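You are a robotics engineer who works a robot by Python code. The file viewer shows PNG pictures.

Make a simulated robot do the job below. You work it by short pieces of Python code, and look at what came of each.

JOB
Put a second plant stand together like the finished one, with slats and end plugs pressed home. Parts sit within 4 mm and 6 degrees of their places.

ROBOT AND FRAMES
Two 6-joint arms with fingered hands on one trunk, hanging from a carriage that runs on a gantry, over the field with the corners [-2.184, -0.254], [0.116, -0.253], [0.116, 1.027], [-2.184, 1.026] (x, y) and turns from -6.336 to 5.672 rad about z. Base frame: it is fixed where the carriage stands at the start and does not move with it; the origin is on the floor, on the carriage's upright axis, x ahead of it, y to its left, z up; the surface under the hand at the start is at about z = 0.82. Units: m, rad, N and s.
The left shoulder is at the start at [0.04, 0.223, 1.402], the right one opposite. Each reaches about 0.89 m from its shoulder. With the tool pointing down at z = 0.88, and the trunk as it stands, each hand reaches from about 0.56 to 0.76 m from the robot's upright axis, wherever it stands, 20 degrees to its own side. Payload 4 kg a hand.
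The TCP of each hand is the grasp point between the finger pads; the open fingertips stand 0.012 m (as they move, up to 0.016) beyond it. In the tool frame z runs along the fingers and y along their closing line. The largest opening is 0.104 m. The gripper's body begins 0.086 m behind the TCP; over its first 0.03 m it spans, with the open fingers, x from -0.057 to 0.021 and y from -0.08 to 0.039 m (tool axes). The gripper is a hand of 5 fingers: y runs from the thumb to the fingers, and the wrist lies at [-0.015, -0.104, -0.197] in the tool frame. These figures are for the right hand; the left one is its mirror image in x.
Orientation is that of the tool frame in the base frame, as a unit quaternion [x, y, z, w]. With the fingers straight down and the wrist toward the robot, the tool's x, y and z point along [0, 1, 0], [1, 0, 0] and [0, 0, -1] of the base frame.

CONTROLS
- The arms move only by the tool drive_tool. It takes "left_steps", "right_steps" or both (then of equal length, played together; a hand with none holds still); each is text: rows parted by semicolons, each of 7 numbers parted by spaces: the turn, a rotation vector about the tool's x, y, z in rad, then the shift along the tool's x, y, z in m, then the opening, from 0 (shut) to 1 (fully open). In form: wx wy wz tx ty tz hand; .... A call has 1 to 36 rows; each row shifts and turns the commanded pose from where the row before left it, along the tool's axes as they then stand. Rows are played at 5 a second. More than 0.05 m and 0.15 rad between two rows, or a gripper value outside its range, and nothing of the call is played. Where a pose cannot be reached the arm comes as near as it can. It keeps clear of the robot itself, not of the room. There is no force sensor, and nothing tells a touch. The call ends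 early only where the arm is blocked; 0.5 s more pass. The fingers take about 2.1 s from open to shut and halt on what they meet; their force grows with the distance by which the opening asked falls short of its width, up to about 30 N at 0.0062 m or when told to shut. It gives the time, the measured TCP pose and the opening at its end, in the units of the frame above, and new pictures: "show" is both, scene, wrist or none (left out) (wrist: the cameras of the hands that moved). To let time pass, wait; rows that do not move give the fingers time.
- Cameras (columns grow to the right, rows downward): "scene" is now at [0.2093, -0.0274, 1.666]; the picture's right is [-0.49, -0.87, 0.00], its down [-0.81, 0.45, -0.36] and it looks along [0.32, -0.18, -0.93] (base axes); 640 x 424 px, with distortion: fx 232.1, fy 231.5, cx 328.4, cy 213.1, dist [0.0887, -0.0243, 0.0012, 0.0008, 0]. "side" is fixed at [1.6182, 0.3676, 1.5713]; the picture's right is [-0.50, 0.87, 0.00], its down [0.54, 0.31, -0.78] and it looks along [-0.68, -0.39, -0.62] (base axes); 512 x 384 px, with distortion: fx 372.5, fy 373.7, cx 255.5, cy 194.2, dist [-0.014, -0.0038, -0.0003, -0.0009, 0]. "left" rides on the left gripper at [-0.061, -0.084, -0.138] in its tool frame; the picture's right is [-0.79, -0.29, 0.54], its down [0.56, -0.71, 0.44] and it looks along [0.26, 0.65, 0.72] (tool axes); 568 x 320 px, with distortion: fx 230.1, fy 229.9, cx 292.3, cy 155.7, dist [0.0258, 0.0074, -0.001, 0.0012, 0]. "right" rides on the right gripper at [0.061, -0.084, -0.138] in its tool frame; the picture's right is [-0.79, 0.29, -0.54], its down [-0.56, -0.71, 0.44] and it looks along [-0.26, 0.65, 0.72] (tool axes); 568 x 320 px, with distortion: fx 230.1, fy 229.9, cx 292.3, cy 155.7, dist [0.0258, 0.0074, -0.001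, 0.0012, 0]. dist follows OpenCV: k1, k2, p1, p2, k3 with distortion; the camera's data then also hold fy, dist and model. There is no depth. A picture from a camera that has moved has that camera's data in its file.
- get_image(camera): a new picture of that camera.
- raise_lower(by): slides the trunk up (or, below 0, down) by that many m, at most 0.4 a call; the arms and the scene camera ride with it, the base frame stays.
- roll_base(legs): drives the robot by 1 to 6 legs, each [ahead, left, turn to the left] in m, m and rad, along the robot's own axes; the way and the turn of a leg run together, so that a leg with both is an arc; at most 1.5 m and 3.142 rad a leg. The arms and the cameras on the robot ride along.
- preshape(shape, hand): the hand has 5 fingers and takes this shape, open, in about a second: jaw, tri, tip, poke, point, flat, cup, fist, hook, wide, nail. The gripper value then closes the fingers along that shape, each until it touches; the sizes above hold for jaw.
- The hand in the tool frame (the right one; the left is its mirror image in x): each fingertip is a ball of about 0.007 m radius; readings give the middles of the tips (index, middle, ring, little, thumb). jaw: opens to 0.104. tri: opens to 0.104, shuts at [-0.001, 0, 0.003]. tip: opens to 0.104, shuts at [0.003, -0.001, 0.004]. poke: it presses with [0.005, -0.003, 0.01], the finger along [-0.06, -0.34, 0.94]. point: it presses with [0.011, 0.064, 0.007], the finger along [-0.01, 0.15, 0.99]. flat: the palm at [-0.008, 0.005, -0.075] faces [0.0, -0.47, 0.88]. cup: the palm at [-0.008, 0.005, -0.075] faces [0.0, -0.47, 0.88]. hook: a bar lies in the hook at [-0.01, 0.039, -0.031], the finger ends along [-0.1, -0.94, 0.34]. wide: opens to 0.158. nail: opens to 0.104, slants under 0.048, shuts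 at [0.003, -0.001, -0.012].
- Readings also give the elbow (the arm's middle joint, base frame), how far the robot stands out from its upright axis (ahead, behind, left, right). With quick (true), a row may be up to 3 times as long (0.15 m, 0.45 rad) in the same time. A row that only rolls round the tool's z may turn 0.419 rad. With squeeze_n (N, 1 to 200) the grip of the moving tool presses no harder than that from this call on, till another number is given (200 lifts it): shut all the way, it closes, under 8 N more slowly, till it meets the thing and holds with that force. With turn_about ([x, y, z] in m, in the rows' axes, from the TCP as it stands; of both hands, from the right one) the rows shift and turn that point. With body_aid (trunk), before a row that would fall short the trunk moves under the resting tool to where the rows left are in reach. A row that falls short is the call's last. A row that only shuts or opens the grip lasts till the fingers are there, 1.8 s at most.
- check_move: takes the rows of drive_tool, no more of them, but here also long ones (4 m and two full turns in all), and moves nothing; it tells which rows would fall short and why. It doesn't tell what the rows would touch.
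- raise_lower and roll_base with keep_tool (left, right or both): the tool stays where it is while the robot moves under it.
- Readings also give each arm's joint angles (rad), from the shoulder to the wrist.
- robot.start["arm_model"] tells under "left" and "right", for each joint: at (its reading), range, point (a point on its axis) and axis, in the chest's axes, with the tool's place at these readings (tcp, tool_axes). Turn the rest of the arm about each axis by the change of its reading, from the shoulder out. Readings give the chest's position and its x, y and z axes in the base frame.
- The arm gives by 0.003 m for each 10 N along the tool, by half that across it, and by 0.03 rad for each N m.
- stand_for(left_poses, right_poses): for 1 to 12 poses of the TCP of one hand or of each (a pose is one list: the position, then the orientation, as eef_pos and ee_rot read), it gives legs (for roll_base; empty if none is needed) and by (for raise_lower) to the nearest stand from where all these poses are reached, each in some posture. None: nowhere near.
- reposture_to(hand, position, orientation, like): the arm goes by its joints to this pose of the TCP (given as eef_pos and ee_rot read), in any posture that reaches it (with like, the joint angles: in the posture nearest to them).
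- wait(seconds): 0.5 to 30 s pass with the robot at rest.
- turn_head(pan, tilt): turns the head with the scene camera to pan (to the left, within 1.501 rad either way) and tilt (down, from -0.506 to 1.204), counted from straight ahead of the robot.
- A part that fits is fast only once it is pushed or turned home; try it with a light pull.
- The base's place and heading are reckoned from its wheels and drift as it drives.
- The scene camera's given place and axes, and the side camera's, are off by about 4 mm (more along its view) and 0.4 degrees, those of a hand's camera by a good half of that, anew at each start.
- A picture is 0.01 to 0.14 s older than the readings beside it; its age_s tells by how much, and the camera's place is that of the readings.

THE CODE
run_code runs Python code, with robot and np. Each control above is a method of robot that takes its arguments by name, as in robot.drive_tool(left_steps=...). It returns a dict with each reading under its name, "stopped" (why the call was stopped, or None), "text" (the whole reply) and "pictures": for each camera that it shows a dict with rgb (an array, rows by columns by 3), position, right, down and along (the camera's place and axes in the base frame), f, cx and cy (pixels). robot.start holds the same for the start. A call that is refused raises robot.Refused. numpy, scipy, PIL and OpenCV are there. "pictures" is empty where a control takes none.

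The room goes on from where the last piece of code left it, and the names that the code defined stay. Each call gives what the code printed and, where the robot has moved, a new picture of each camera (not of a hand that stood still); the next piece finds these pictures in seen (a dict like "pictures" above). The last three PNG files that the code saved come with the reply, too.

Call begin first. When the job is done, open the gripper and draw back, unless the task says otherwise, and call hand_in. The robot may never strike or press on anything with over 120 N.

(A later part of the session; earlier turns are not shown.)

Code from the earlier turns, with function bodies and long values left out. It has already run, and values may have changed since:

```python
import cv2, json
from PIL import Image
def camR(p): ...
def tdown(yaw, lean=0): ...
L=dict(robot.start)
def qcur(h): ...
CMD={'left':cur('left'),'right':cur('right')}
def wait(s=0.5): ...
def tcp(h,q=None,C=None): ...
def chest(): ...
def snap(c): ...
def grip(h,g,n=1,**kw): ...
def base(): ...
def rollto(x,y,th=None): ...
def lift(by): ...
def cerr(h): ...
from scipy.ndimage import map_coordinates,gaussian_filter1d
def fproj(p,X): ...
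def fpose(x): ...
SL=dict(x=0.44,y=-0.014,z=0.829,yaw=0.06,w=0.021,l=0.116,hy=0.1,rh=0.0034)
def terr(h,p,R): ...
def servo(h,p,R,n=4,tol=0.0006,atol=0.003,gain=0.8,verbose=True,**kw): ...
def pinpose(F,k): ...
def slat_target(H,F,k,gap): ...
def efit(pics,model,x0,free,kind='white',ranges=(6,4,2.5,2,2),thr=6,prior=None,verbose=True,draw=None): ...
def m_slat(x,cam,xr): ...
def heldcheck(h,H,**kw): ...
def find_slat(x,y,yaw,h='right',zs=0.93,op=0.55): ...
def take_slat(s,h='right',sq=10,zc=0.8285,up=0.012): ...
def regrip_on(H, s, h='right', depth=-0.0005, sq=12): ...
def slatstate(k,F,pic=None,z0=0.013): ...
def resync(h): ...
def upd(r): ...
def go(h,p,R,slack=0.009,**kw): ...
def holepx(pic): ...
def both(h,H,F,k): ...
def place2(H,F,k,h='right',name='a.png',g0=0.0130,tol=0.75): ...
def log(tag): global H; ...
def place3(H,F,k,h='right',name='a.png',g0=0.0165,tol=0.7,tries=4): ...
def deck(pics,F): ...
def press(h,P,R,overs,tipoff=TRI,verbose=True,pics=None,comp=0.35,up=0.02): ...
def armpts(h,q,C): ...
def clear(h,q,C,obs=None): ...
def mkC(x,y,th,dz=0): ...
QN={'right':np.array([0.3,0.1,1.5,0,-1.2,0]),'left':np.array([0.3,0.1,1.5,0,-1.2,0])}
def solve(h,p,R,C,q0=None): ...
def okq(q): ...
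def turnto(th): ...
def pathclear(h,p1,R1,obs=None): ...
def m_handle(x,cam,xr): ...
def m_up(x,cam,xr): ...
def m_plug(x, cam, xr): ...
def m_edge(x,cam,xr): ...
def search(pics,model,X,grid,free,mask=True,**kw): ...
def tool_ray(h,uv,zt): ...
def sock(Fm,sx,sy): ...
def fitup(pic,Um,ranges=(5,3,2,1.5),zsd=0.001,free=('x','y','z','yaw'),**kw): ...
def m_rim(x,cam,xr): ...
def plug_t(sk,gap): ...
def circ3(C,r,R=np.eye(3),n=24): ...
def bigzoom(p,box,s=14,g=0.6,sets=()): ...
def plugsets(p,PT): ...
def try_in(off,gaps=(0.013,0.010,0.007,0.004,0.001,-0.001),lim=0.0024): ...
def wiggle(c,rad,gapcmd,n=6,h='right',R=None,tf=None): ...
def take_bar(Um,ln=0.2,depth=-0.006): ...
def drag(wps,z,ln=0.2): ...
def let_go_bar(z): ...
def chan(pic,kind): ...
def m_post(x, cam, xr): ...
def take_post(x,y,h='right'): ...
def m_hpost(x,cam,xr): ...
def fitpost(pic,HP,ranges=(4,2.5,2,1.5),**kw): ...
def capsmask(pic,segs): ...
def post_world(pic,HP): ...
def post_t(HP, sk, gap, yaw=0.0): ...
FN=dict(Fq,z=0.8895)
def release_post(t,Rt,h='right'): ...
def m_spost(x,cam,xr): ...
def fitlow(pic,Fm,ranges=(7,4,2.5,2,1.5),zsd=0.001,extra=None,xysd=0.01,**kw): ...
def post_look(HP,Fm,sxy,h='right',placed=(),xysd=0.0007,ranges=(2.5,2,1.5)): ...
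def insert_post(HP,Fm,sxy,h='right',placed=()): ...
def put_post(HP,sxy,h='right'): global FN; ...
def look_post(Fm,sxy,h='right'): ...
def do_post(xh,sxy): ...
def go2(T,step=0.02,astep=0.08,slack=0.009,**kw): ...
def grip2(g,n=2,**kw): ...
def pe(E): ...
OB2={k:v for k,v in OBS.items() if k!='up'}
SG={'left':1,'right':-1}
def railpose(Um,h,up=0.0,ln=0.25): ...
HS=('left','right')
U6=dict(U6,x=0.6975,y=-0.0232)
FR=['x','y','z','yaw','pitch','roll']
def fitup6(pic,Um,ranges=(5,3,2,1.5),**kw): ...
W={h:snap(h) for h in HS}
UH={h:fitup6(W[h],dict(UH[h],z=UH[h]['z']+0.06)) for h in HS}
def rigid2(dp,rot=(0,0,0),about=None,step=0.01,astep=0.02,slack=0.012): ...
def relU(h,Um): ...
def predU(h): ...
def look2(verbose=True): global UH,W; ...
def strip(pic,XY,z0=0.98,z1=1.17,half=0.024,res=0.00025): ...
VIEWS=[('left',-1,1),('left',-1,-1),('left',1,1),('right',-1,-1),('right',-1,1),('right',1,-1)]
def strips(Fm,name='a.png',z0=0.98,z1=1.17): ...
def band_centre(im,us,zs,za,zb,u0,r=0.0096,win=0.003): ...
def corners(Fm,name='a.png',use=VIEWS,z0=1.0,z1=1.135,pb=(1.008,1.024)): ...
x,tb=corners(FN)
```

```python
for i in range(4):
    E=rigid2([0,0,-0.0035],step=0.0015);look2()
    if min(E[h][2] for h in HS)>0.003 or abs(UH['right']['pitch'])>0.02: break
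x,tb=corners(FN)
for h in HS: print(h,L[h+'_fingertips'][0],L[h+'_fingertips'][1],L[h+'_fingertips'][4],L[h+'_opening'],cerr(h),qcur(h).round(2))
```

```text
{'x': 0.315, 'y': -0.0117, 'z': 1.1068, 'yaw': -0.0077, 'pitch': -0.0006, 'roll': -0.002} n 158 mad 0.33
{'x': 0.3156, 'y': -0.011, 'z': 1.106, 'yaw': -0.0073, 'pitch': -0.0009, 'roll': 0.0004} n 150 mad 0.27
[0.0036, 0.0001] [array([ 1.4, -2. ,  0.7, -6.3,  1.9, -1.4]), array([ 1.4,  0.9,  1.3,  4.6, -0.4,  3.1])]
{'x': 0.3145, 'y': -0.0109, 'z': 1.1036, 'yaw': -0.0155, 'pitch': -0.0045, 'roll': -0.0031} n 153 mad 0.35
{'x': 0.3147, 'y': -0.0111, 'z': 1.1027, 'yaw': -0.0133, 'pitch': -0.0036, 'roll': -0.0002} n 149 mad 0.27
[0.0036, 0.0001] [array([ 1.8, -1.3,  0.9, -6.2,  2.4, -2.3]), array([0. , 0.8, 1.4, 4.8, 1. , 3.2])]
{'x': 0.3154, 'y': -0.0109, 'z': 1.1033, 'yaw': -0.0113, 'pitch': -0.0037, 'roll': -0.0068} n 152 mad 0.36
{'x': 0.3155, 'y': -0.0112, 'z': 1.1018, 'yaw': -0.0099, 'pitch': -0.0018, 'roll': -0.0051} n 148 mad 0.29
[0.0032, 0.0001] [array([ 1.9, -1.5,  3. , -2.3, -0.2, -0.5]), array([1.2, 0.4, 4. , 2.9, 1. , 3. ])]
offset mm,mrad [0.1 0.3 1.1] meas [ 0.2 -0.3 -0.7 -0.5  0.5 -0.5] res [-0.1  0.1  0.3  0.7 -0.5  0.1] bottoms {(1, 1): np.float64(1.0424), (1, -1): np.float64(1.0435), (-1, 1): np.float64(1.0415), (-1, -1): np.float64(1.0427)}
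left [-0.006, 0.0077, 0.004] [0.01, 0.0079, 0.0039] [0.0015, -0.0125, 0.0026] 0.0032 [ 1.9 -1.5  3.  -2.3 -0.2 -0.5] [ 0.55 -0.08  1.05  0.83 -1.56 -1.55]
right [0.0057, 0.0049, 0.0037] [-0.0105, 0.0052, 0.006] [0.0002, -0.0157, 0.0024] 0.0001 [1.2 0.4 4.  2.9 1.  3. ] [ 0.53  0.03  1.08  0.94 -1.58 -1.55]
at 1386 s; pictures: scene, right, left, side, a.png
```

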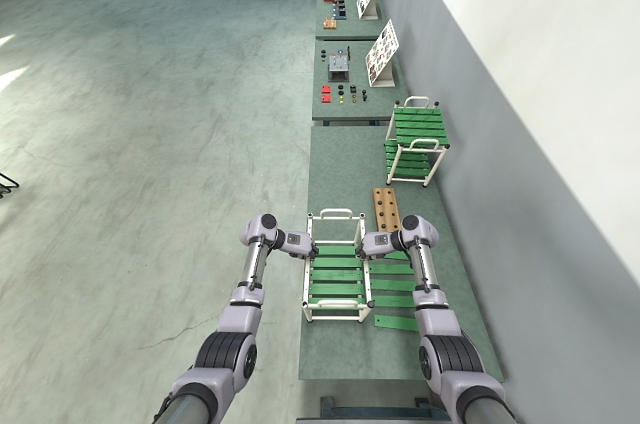

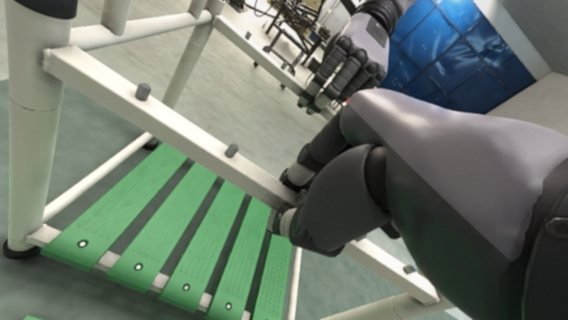

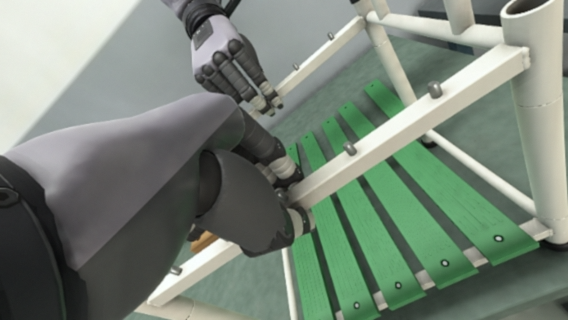

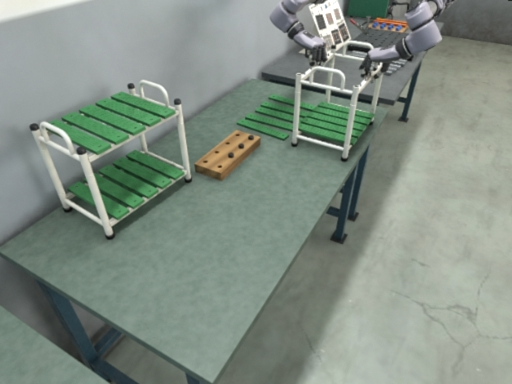

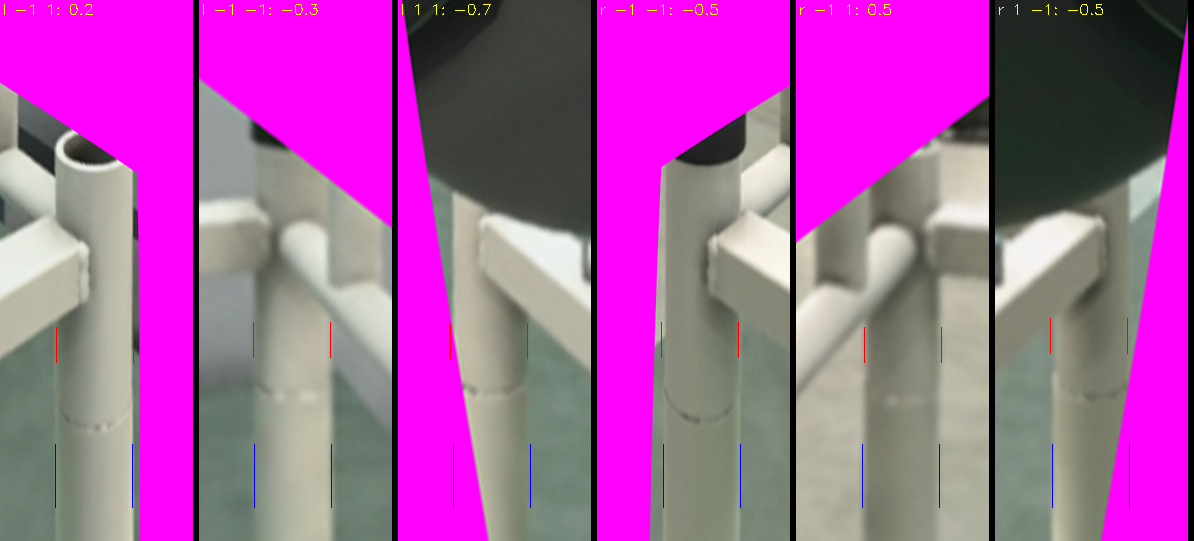

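```python
rigid2([0,0,0.0025],step=0.0015)
grip2(0.36,3);wait(0.5)
print([L[h+'_opening'] for h in HS])
for h in HS: resync(h)
look2()
rigid2([0,0,0.03],step=0.008);rigid2([0,0,0.045],step=0.015)
W={h:snap(h) for h in HS}
UT=dict(U6,x=0.3152,y=-0.011,z=1.1022,yaw=-0.01,pitch=0,roll=0)
UH={h:fitup6(W[h],UT) for h in HS}
print(base(),chest()[0],QN)
for h in HS:
    b=base();t=np.array([b[0]+0.50,b[1]+SG[h]*0.29,1.19]);print(h,pathclear(h,t,tdown(0),{'wall':OB2['wall'],'stand':((0.315,-0.011,0.98),(0.175,0.118,0.165),0)}))
```

```text
[0.039, 0.0386]
{'x': 0.3136, 'y': -0.01, 'z': 1.1025, 'yaw': -0.0089, 'pitch': -0.0036, 'roll': -0.0057} n 154 mad 0.37
{'x': 0.3142, 'y': -0.01, 'z': 1.1023, 'yaw': -0.0069, 'pitch': -0.003, 'roll': -0.0041} n 147 mad 0.27
[0.039, 0.0386] [array([0., 0., 0., 0., 0., 0.]), array([0., 0., 0., 0., 0., 0.])]
{'x': 0.3141, 'y': -0.01, 'z': 1.103, 'yaw': -0.0097, 'pitch': -0.0036, 'roll': -0.0052} n 241 mad 0.36
{'x': 0.3143, 'y': -0.0095, 'z': 1.102, 'yaw': -0.0072, 'pitch': -0.0024, 'roll': -0.0025} n 230 mad 0.26
[-0.2266  0.0226 -0.0077] [-0.2266  0.0226  1.5868] {'right': array([ 0.3,  0.1,  1.5,  0. , -1.2,  0. ]), 'left': array([ 0.3,  0.1,  1.5,  0. , -1.2,  0. ])}
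left (True, (0.046, 'stand'), array([ 0.12,  0.09,  2.  ,  0.08, -1.47,  0.04]))
right (True, (0.047, 'stand'), array([ 0.14,  0.07,  1.98,  0.06, -1.47,  0.02]))
at 1393 s; pictures: scene, right, left, side
```

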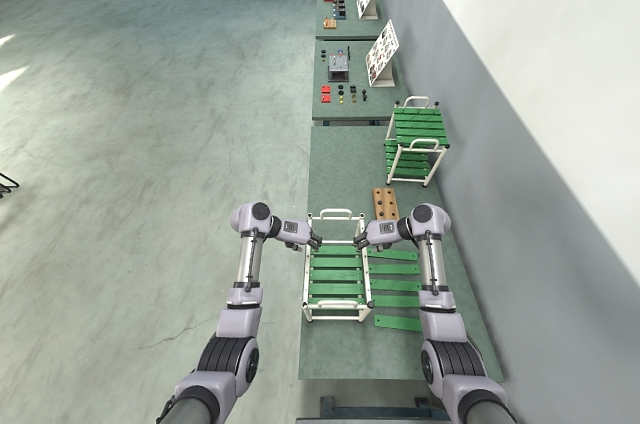

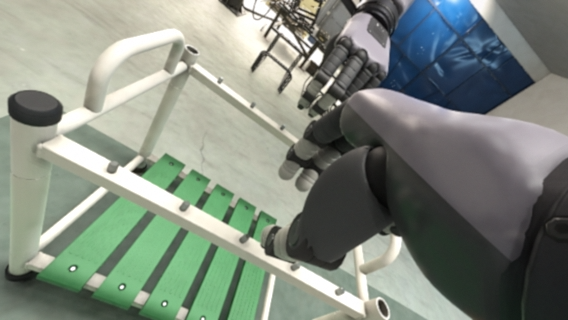

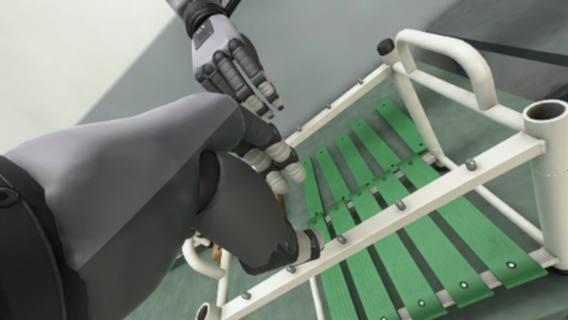

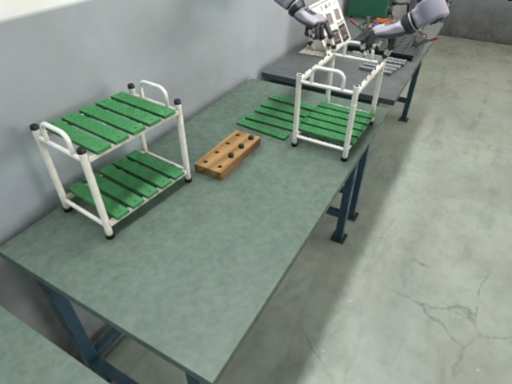

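```python
UT=dict(U6,x=0.3143,y=-0.0098,z=1.102,yaw=-0.008,pitch=0,roll=0)
OB3={k:v for k,v in OB2.items() if not k.startswith('post') and k!='low'};OB3['stand']=((0.3143,-0.01,0.98),(0.172,0.118,0.163),0)
p,R=CMD['right'];go('right',p+[0,0,0.04],R,step=0.02)
t=np.array([0.25,-0.225,1.21]);print(pathclear('right',t,tdown(0),OB3))
go('right',t,tdown(0),step=0.03,astep=0.1)
grip('right',0.40,2)
p,R=CMD['left'];t=p+[0.0,-0.02,0.07];print(pathclear('left',t,R,OB3));go('left',t,R,step=0.02);wait(0.5)
def profile(pic,h,x0=0.005,name='a.png',res=0.00025):
    p,R=tcp(h);ys=np.arange(-0.11,0.08,res);zs=np.arange(-0.15,0.03,res)
    P=p+x0*R[:,0]+ys[None,:,None]*R[:,1]+zs[:,None,None]*R[:,2];pic['_R']=camR(pic)
    uv=fproj(pic,P.reshape(-1,3)).reshape(len(zs),len(ys),2).astype(np.float32)
    im=cv2.remap(pic['rgb'],uv[...,0],uv[...,1],cv2.INTER_CUBIC,borderValue=(255,0,255));im=(255*(im/255.)**0.7).astype(np.uint8)
    f=lambda y,z:(int((y-ys[0])/res),int((z-zs[0])/res))
    for y in np.arange(-0.1,0.08,0.01):
        for z in np.arange(-0.14,0.03,0.01): cv2.circle(im,f(y,z),1,(255,255,0),-1)
    cv2.drawMarker(im,f(0,0),(255,0,0),0,14,1)
    for i in(0,1,4): ft=L[h+'_fingertips'][i];cv2.circle(im,f(ft[1],ft[2]),int(0.007/res),(0,255,255),1)
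    for sg in(1,-1): cv2.circle(im,f(sg*0.048,-0.037),int(0.0056/res),(255,0,0),1)
    Image.fromarray(im).save(name);print('cam in tool',R.T@(pic['position']-p))
profile(snap('left'),'right');print(L['right_opening'],L['right_fingertips'])
```

```text
(True, (0.086, 'stand'), array([ 0.12, -0.12,  2.09, -0.1 , -1.56, -0.07]))
(True, (0.069, 'stand'), array([ 0.55, -0.15,  1.49,  0.8 , -1.85, -1.21]))
cam in tool [ 0.409   0.0067 -0.1221]
0.0411 [[0.008, 0.0265, 0.0045], [-0.0098, 0.0279, 0.004], [-0.0256, -0.0062, -0.0547], [-0.0415, -0.0098, -0.0615], [0.0002, -0.0293, 0.0022]]
at 1400 s; pictures: scene, right, left, side, a.png
```

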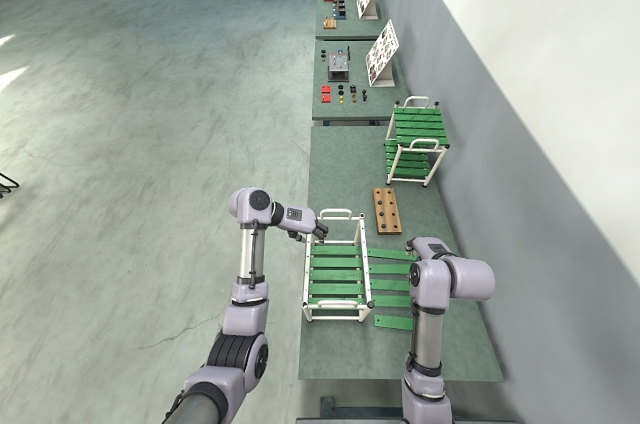

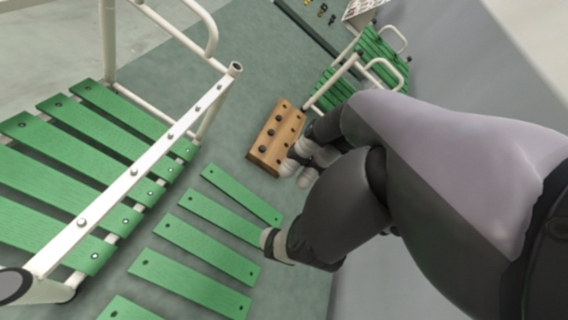

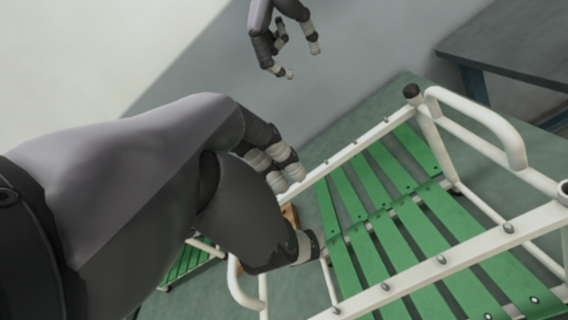

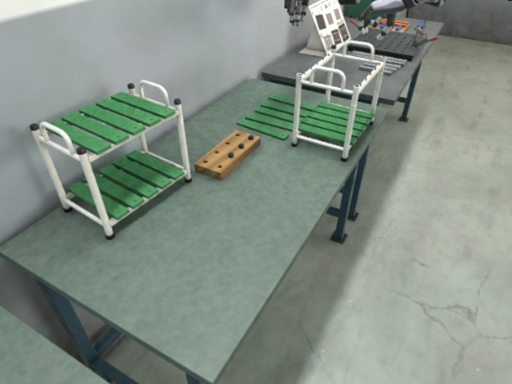

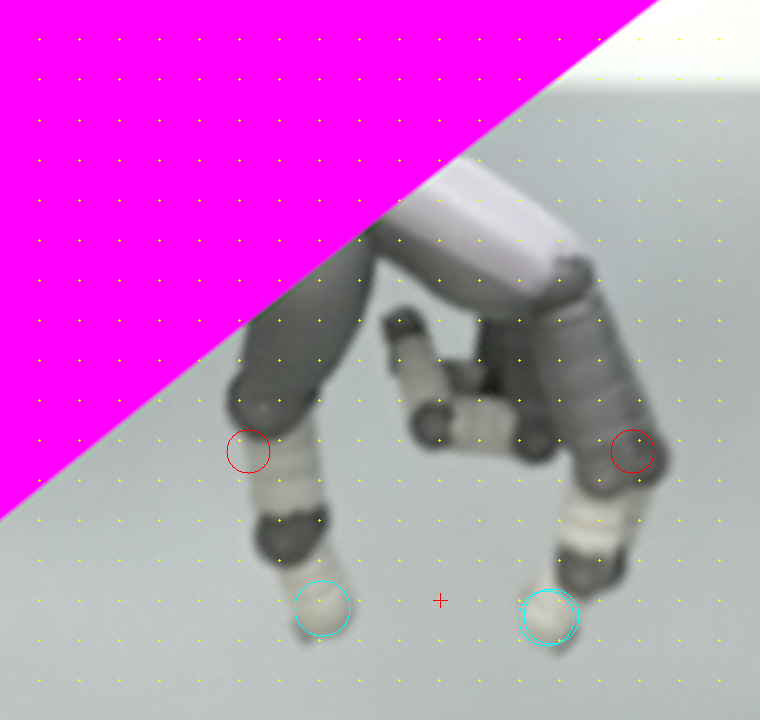

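```python
def cpt(a,y,dz):
    c,Rc=chest();return c+Rc@[a,y,dz]
t=cpt(0.47,0.34,-0.38);print(pathclear('left',t,tdown(0),OB3));go('left',t,tdown(0),step=0.03,astep=0.1)
t=cpt(0.47,-0.285,-0.38);print(pathclear('right',t,tdown(0),OB3));go('right',t,tdown(0),step=0.03,astep=0.1)
for xs in(0.43,0.359,0.29,0.224,0.14):
    C=mkC(xs-0.47,0.01,0,1.41-1.4026)
    o=[]
    for z in(0.835,0.93,1.03):
        q,ok=solve('right',[xs,-0.275,z],tdown(0),C)[:2];o.append((q.round(2).tolist(),ok,clear('right',q,C,{k:v for k,v in OB3.items() if k!='table'})))
    print(xs,o)
    q=solve('left',C[0]+[0.47,0.34,-0.38],tdown(0),C)[0];print('  left',clear('left',q,C,OB3))
```

```text
(True, (0.114, 'stand'), array([ 0.03,  0.34,  2.11,  0.27, -1.47,  0.18]))
(True, (0.149, 'stand'), array([ 0.07,  0.07,  2.12,  0.07, -1.55,  0.03]))
0.43 [([-0.04, 0.04, 1.6, 0.04, -0.92, 0.0], True, (0.038, 'stand')), ([-0.03, 0.05, 1.9, 0.04, -1.22, 0.02], True, (0.04, 'stand')), ([0.07, 0.07, 2.12, 0.06, -1.55, 0.04], True, (0.042, 'stand'))]
  left (0.161, 'stand')
0.359 [([-0.04, 0.04, 1.6, 0.04, -0.92, 0.0], True, (0.064, 'stand')), ([-0.03, 0.05, 1.9, 0.04, -1.22, 0.02], True, (0.064, 'stand')), ([0.07, 0.07, 2.12, 0.06, -1.55, 0.04], True, (0.058, 'stand'))]
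  left (0.161, 'stand')
0.29 [([-0.04, 0.04, 1.6, 0.04, -0.92, 0.0], True, (0.064, 'stand')), ([-0.03, 0.05, 1.9, 0.04, -1.22, 0.02], True, (0.064, 'stand')), ([0.07, 0.07, 2.12, 0.06, -1.55, 0.04], True, (0.068, 'stand'))]
  left (0.161, 'stand')
0.224 [([-0.04, 0.04, 1.6, 0.04, -0.92, 0.0], True, (0.052, 'dark')), ([-0.03, 0.05, 1.9, 0.04, -1.22, 0.02], True, (0.064, 'stand')), ([0.07, 0.07, 2.12, 0.06, -1.55, 0.04], True, (0.068, 'stand'))]
  left (0.161, 'stand')
0.14 [([-0.04, 0.04, 1.6, 0.04, -0.92, 0.0], True, (0.033, 'leaf')), ([-0.03, 0.05, 1.9, 0.04, -1.22, 0.02], True, (0.033, 'leaf')), ([0.07, 0.07, 2.12, 0.06, -1.55, 0.04], True, (0.048, 'leaf'))]
  left (0.18, 'stand')
at 1406 s; pictures: scene, right, left, side
```

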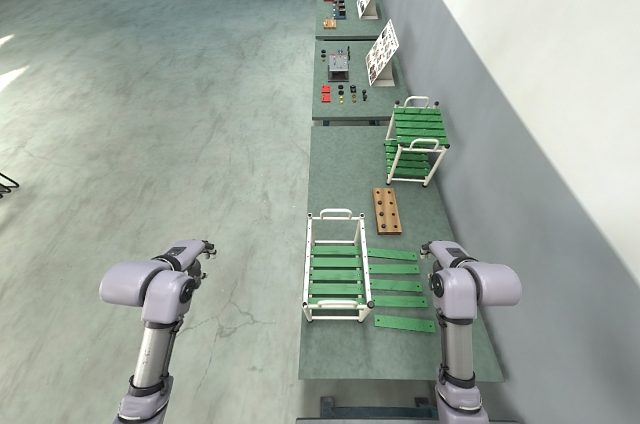

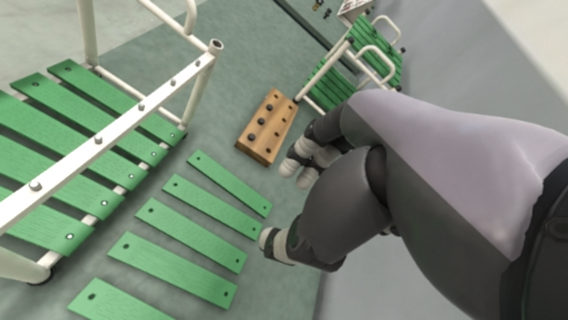

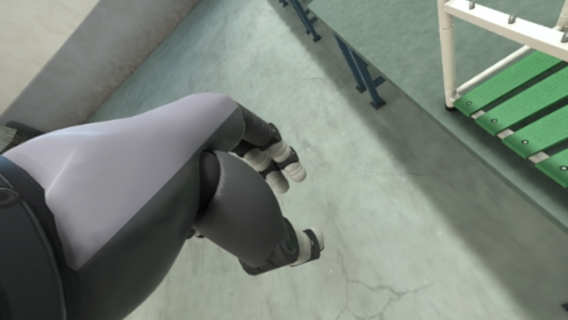

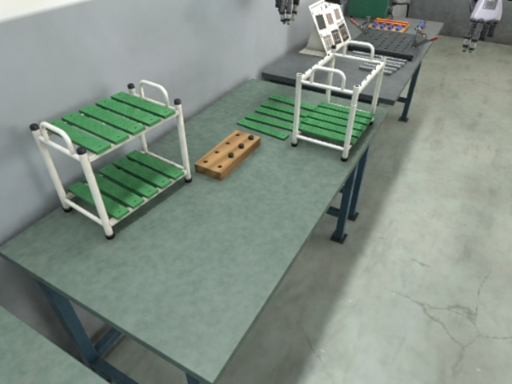

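```python
def rs2():
    for h in HS: resync(h)
def to_table(xs,ahead=0.48,by=0.0):
    p=tcp('right')[0];assert p[2]>1.16
    rollto(xs-ahead,by,0.0);rs2()
    t=[xs,-0.275,tcp('right')[0][2]];go('right',t,tdown(0),step=0.03)
    lift(1.42-chest()[0][2]);rs2()
to_table(0.41,0.49)
sB=find_slat(0.359,-0.274,0.0)
sA=find_slat(0.43,-0.277,-0.095)
print(clear('right',qcur('right'),chest(),{k:v for k,v in OB3.items() if k!='table'}))
```

```text
base [-0.0827 -0.0007  0.0015] [-0.081, -0.0005, 0.003]
chest [-0.0809, 0.0001, 1.4229]
{'x': 0.3596, 'y': -0.2729, 'z': 0.8287, 'yaw': 0.0022} n 101 mad 0.08
{'x': 0.4298, 'y': -0.2765, 'z': 0.828, 'yaw': -0.0932} n 101 mad 0.09
(0.031, 'stand')
at 1422 s; pictures: scene, right, left, side
```

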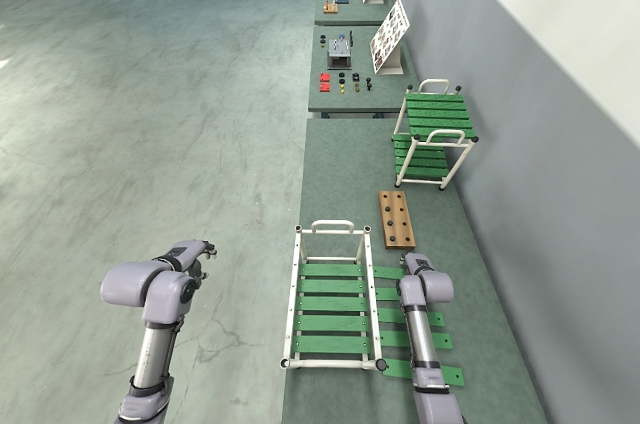

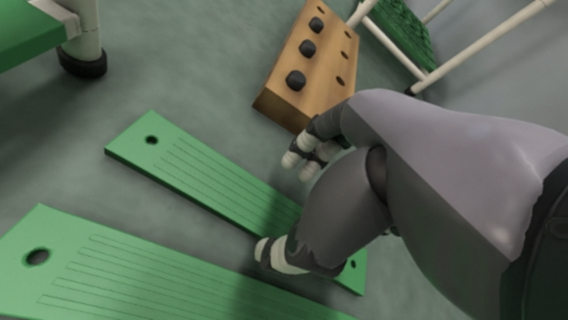

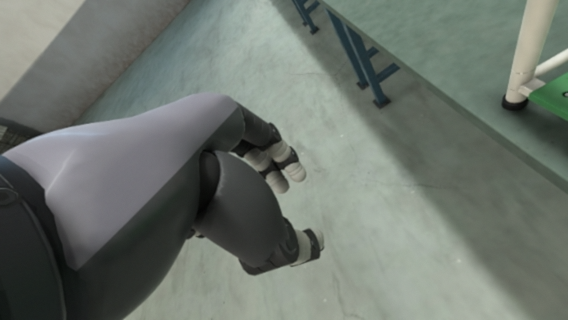

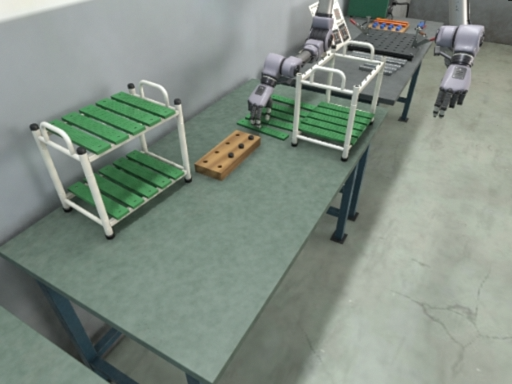

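```python
H,pg,Rg=take_slat(sA,zc=0.829)
t0=L['time'] if 'time' in L else None
H,pg,Rg=regrip_on(H,sB,depth=-0.001)
grip('right',0,1,squeeze_n=15)
pic,H=heldcheck('right',H)
print([k for k in L.keys()])
```

```text
at slat [ 2.8  0.4  2.8 -0.6  0.1 -2.8] 0.8318
{'x': 0.0002, 'y': -0.0013, 'z': -0.003, 'yaw': -0.0005, 'pitch': 0.0038, 'roll': -0.0054} n 100 mad 0.11
0.0401 [0.008, 0.025, 0.0036] [-0.0102, 0.0241, 0.004] [0.0002, -0.031, 0.0027]
{'x': -0.0018, 'y': -0.0018, 'z': -0.0034, 'yaw': -0.0019, 'pitch': 0.0047, 'roll': -0.008} n 102 mad 0.08
{'x': -0.002, 'y': -0.0018, 'z': -0.0035, 'yaw': -0.0091, 'pitch': 0.0189, 'roll': -0.005} n 101 mad 0.09
0.0357
set down [-0.3 -0.8 -0.  -4.1 -1.1 -0.1]
{'x': 0.3593, 'y': -0.2736, 'z': 0.8392, 'yaw': 0.007} n 102 mad 0.13
{'x': -0.001, 'y': -0.0007, 'z': -0.0022, 'yaw': -0.0089, 'pitch': 0.0016, 'roll': -0.0044} n 100 mad 0.10
opening 0.0357
{'x': -0.0009, 'y': -0.0007, 'z': -0.0021, 'yaw': -0.0095, 'pitch': 0.0062, 'roll': -0.0031} n 100 mad 0.10
['stopped', 'text', 't', 'left_eef_pos', 'left_ee_rot', 'left_opening', 'left_shape', 'left_fingertips', 'left_joint angles', 'left_elbow', 'right_eef_pos', 'right_ee_rot', 'right_opening', 'right_shape', 'right_fingertips', 'right_joint angles', 'right_elbow', 'trunk travel left (down, up)', 'robot x, y, heading', 'stands out', 'chest position', 'chest axes', 'head pan, tilt', 'pictures', 'arm_model', "right joints allow a turn about the tool's z of", "left joints allow a turn about the tool's z of", 'right hand out of reach, approached as far as the arm can']
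at 1443 s; pictures: scene, right, side
```

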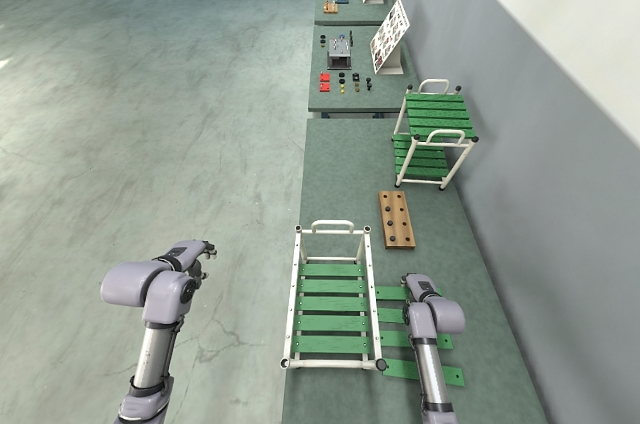

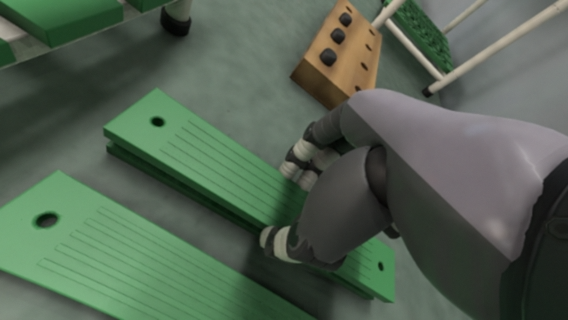

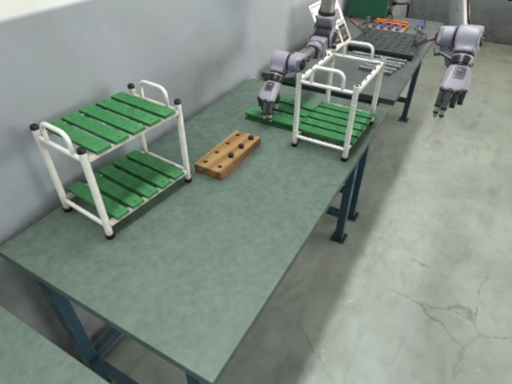

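```python
H,pg,Rg=regrip_on(H,sB,depth=0.002)
grip('right',0,1,squeeze_n=15)
wait(4)
pic,H=heldcheck('right',H);print(L['right_opening'])
```

```text
set down [-0.4  0.9 -0.2  0.8  1.2  3.5]
{'x': 0.359, 'y': -0.2732, 'z': 0.8387, 'yaw': 0.008} n 101 mad 0.18
{'x': -0.0001, 'y': 0.0002, 'z': 0.0022, 'yaw': -0.0004, 'pitch': 0.0072, 'roll': -0.0024} n 101 mad 0.11
opening 0.0363
{'x': 0.0001, 'y': 0.0002, 'z': 0.0021, 'yaw': -0.0011, 'pitch': 0.011, 'roll': -0.0062} n 102 mad 0.10
0.0351
at 1459 s; pictures: scene, side
```

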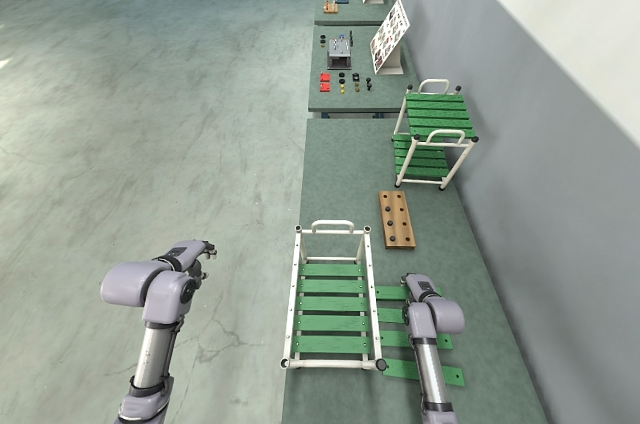

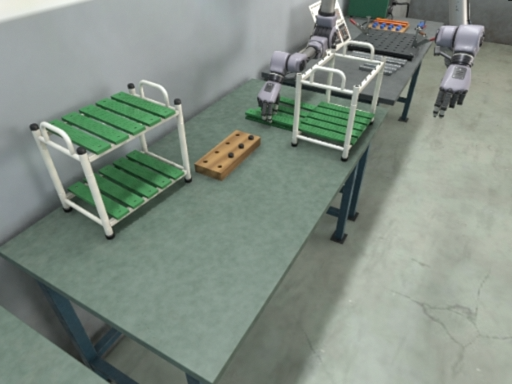

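```python
OB3['stand']=((0.3143,-0.01,0.965),(0.172,0.118,0.15),0)
OB3['hnear']=((0.1543,-0.009,1.12),(0.007,0.06,0.024),0);OB3['hfar']=((0.4743,-0.011,1.12),(0.007,0.06,0.024),0)
def ex(*ks): return {k:v for k,v in OB3.items() if k not in ks}
for cz in(1.56,1.60):
  for xs,ah in((0.426,0.5),(0.398,0.5),(0.314,0.48),(0.202,0.46)):
    o=[]
    for y in(-0.2,-0.1,-0.01):
        C=mkC(xs-ah,y+0.285,0,cz-1.4026)
        for z in((1.18,) if y<-0.05 else (1.18,1.10)):
            q=solve('right',[xs,y,z],tdown(0),C)[0];P,r=armpts('right',q,C)
            o.append(clear('right',q,C,ex('stand','hfar') if z<1.15 else OB3))
    print(cz,xs,o,q.round(2))
```

```text
1.56 0.426 [(0.072, 'stand'), (0.043, 'hnear'), (0.043, 'hnear'), (0.019, 'hnear')] [ 0.07  0.05  1.85  0.04 -1.27  0.01]
1.56 0.398 [(0.08, 'stand'), (0.051, 'hnear'), (0.051, 'hnear'), (0.031, 'hnear')] [ 0.07  0.05  1.85  0.04 -1.27  0.01]
1.56 0.314 [(0.112, 'stand'), (0.091, 'hnear'), (0.091, 'hnear'), (0.072, 'hnear')] [ 0.01  0.05  1.92  0.05 -1.28  0.02]
1.56 0.202 [(0.123, 'stand'), (0.092, 'hnear'), (0.088, 'hnear'), (0.012, 'hnear')] [-0.04  0.06  1.98  0.05 -1.29  0.02]
1.6 0.426 [(0.097, 'hnear'), (0.072, 'hnear'), (0.072, 'hnear'), (0.046, 'hnear')] [ 0.05  0.04  1.74  0.04 -1.15  0.01]
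1.6 0.398 [(0.102, 'hnear'), (0.077, 'hnear'), (0.077, 'hnear'), (0.057, 'hnear')] [ 0.05  0.04  1.74  0.04 -1.15  0.01]
1.6 0.314 [(0.123, 'stand'), (0.105, 'stand'), (0.105, 'stand'), (0.085, 'hnear')] [-0.01  0.05  1.81  0.04 -1.15  0.01]
1.6 0.202 [(0.123, 'stand'), (0.092, 'hnear'), (0.088, 'hnear'), (0.012, 'hnear')] [-0.07  0.05  1.87  0.04 -1.16  0.02]
at 1459 s; pictures: none, as the robot has not moved
```

```python
def carry_up(H,xs,ahead=0.49,ys=-0.01):
    p=tcp('right')[0]
    go('right',[p[0],min(p[1],-0.28),0.93],tdown(0),step=0.015);pic,H=heldcheck('right',H,verbose=False)
    t=cpt(ahead,-0.285,0);go('right',[t[0],t[1],1.0],tdown(0),step=0.02)
    lift(1.602-chest()[0][2]);rs2();pic,H=heldcheck('right',H)
    assert tcp('right')[0][2]>1.165
    p=tcp('right')[0];b=base();rollto(b[0]+xs-p[0],b[1]+ys-p[1]);rs2()
    pic,H=heldcheck('right',H);print(tcp('right')[0])
    return pic,H
pic,H=carry_up(H,0.398)
UT=dict(UT,covered=())
F1=fitup(pic,UT,ranges=(8,5,3,2,1.5),draw='a.png')
```

```text
chest [-0.081, -0.0009, 1.5977]
{'x': 0.0002, 'y': 0.0001, 'z': 0.0021, 'yaw': -0.001, 'pitch': 0.0109, 'roll': -0.0061} n 100 mad 0.12
base [-0.0944  0.275   0.0056] [-0.096, 0.2777, 0.005]
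{'x': 0.0003, 'y': 0.0003, 'z': 0.0019, 'yaw': -0.0037, 'pitch': 0.0067, 'roll': -0.0116} n 101 mad 0.13
[ 0.3972 -0.0058  1.1775]
{'x': 0.3151, 'y': -0.0127, 'z': 1.1002, 'yaw': -0.0074} n 51 mad 0.23
at 1467 s; pictures: scene, right, left, side, a.png
```

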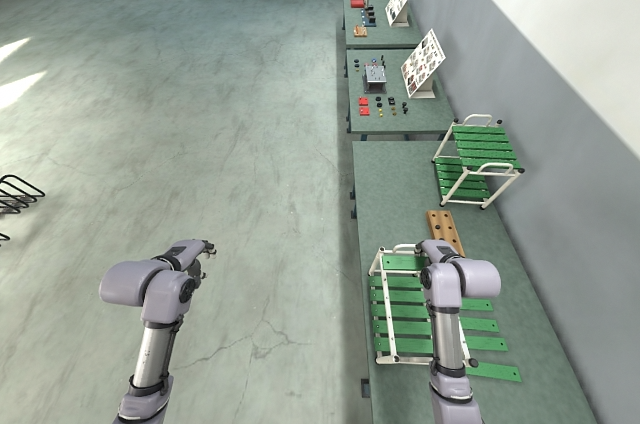

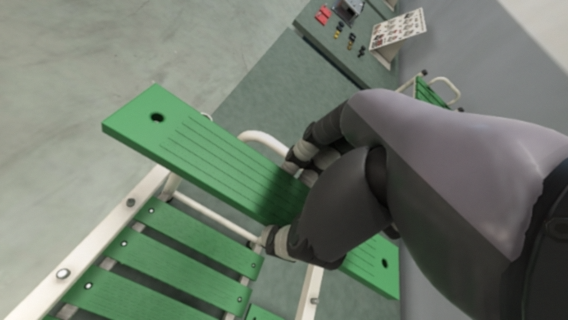

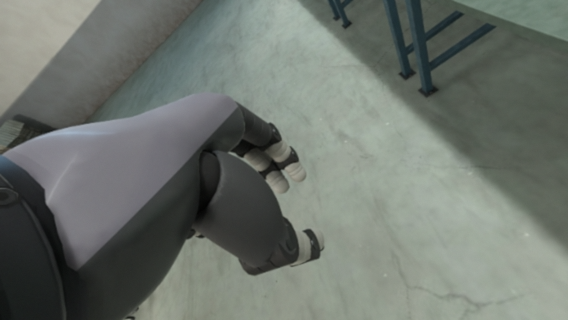

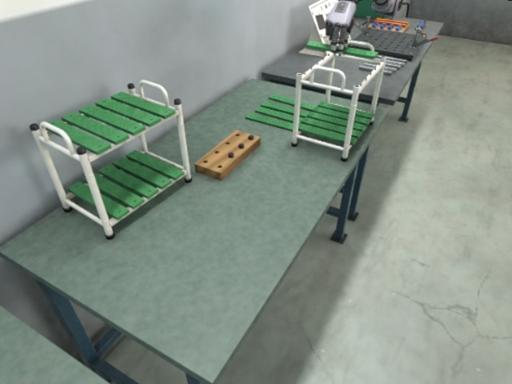

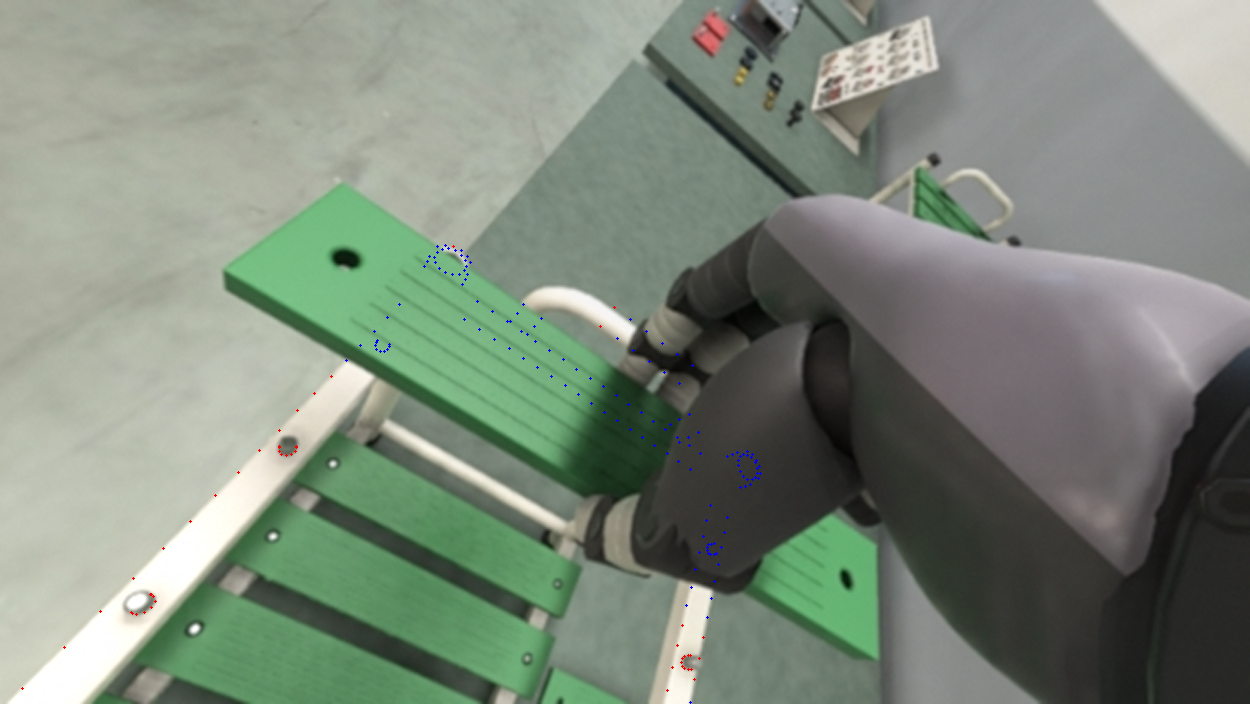

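```python
def boxmask(pic,poses,dil=7):
    m=np.zeros(pic['rgb'].shape[:2],np.uint8);pic['_R']=camR(pic)
    for o,R in poses:
        for y0 in np.linspace(-0.1165,0.1165,9)[:-1]:
            P=np.array([o+R@[a*0.0215,y,z] for a in(-1,1) for y in(y0,y0+0.0292) for z in(0,-0.0102)])
            c=(P-pic['position'])@pic['_R']
            if c[:,2].min()<0.02 or np.abs(c[:,:2]/c[:,2:]).max()>2.5: continue
            cv2.fillConvexPoly(m,cv2.convexHull(fproj(pic,P).round().astype(np.int32)),1)
    return cv2.dilate(m,np.ones((dil,dil),np.uint8))
def heldpose(pic,H):
    p,R=pic['tcp'];Wm=R@tdown(0).T;o,Ro=fpose(H);return p+Wm@o,Wm@Ro
def fitU(pic,F,H=None,extra=(),ranges=(4,2.5,2,1.5),zsd=0.0007,xysd=0.01,yawsd=0.02,**kw):
    poses=list(extra)+([heldpose(pic,H)] if H is not None else [])
    for k in F.get('covered',()):
        pp,Rp=pinpose(F,k);poses.append((pp+[0,0,0.0098],Rp))
    return efit([dict(pic,mask=boxmask(pic,poses))],m_up,F,['x','y','z','yaw'],ranges=ranges,prior={'z':zsd,'x':xysd,'y':xysd,'yaw':yawsd},**kw)
F1=fitU(pic,F1,H,zsd=0.002)
pt,Rt=slat_target(H,F1,1.5,0.03);go('right',pt,Rt,step=0.012);wait(0.5)
pic,H=heldcheck('right',H);F1=fitU(pic,F1,H,zsd=0.002,draw='a.png')
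```

```text
{'x': 0.3151, 'y': -0.0127, 'z': 1.1002, 'yaw': -0.0074} n 53 mad 0.19
{'x': 0.0003, 'y': 0.0003, 'z': 0.0019, 'yaw': -0.0031, 'pitch': 0.0073, 'roll': -0.0104} n 101 mad 0.11
{'x': 0.3153, 'y': -0.0127, 'z': 1.1002, 'yaw': -0.0052} n 90 mad 0.45
at 1470 s; pictures: scene, right, side, a.png
```

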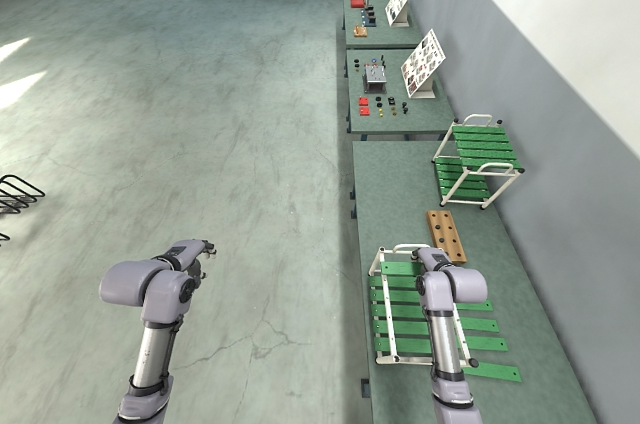

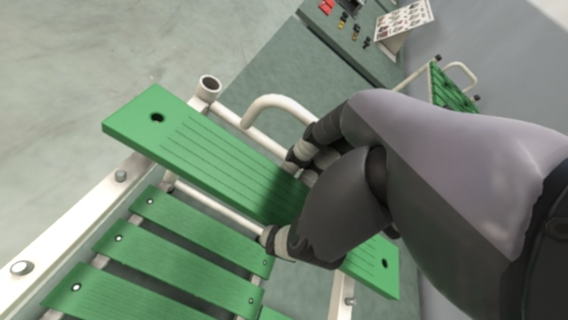

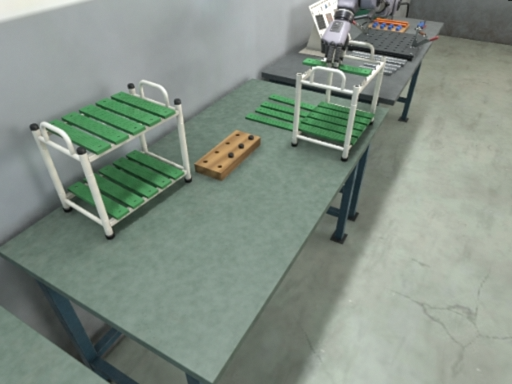

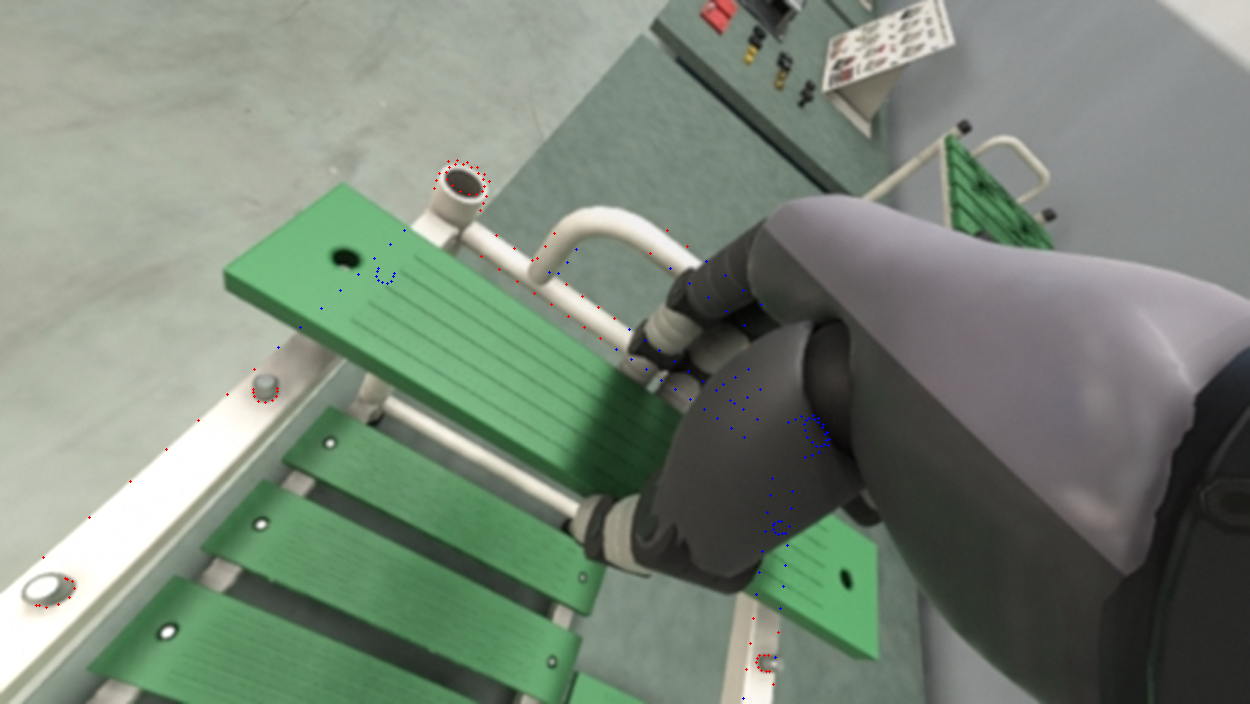

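```python
def stage(H,F,k):
    pt,Rt=slat_target(H,F,k,0.016);servo('right',pt,Rt,n=3,gain=0.6,tol=0.001,atol=0.006,verbose=False,step=0.008)
    pic,H=heldcheck('right',H,verbose=False);F=fitU(pic,F,H,verbose=False)
    pt,Rt=slat_target(H,F,k,0.0);go('right',pt+[0,0,0.004],Rt,step=0.004);go('right',pt-[0,0,0.0003],Rt,step=0.002);wait(0.5)
    e=terr('right',pt,Rt);print('staged',(e*1000).round(1));assert e[2]<0.003
    grip('right',0.48,2)
    go('right',pt+[0,0,0.022],Rt,step=0.006);wait(0.5)
    pic=snap('right');pp,Rp=pinpose(F,k)
    s=efit([pic],m_slat,dict(SL,x=pp[0],y=pp[1],z=pp[2]+0.0098,yaw=F['yaw']),['x','y','z','yaw'],kind='green',ranges=(4,3,2),prior={'z':0.001})
    F=fitU(pic,F,extra=[fpose(s)],draw='a.png');return s,F,pic
s,F1,pic=stage(H,F1,1.5)
print(pinpose(F1,1.5)[0])
```

```text
staged [ 1.2  0.7 -0.1 -1.1 -4.9 -0.2]
{'x': 0.4003, 'y': -0.0126, 'z': 1.0921, 'yaw': -0.0019} n 102 mad 0.15
{'x': 0.3154, 'y': -0.0121, 'z': 1.1005, 'yaw': -0.0068} n 86 mad 0.39
[ 0.3994 -0.0126  1.082 ]
at 1480 s; pictures: scene, right, side, a.png
```

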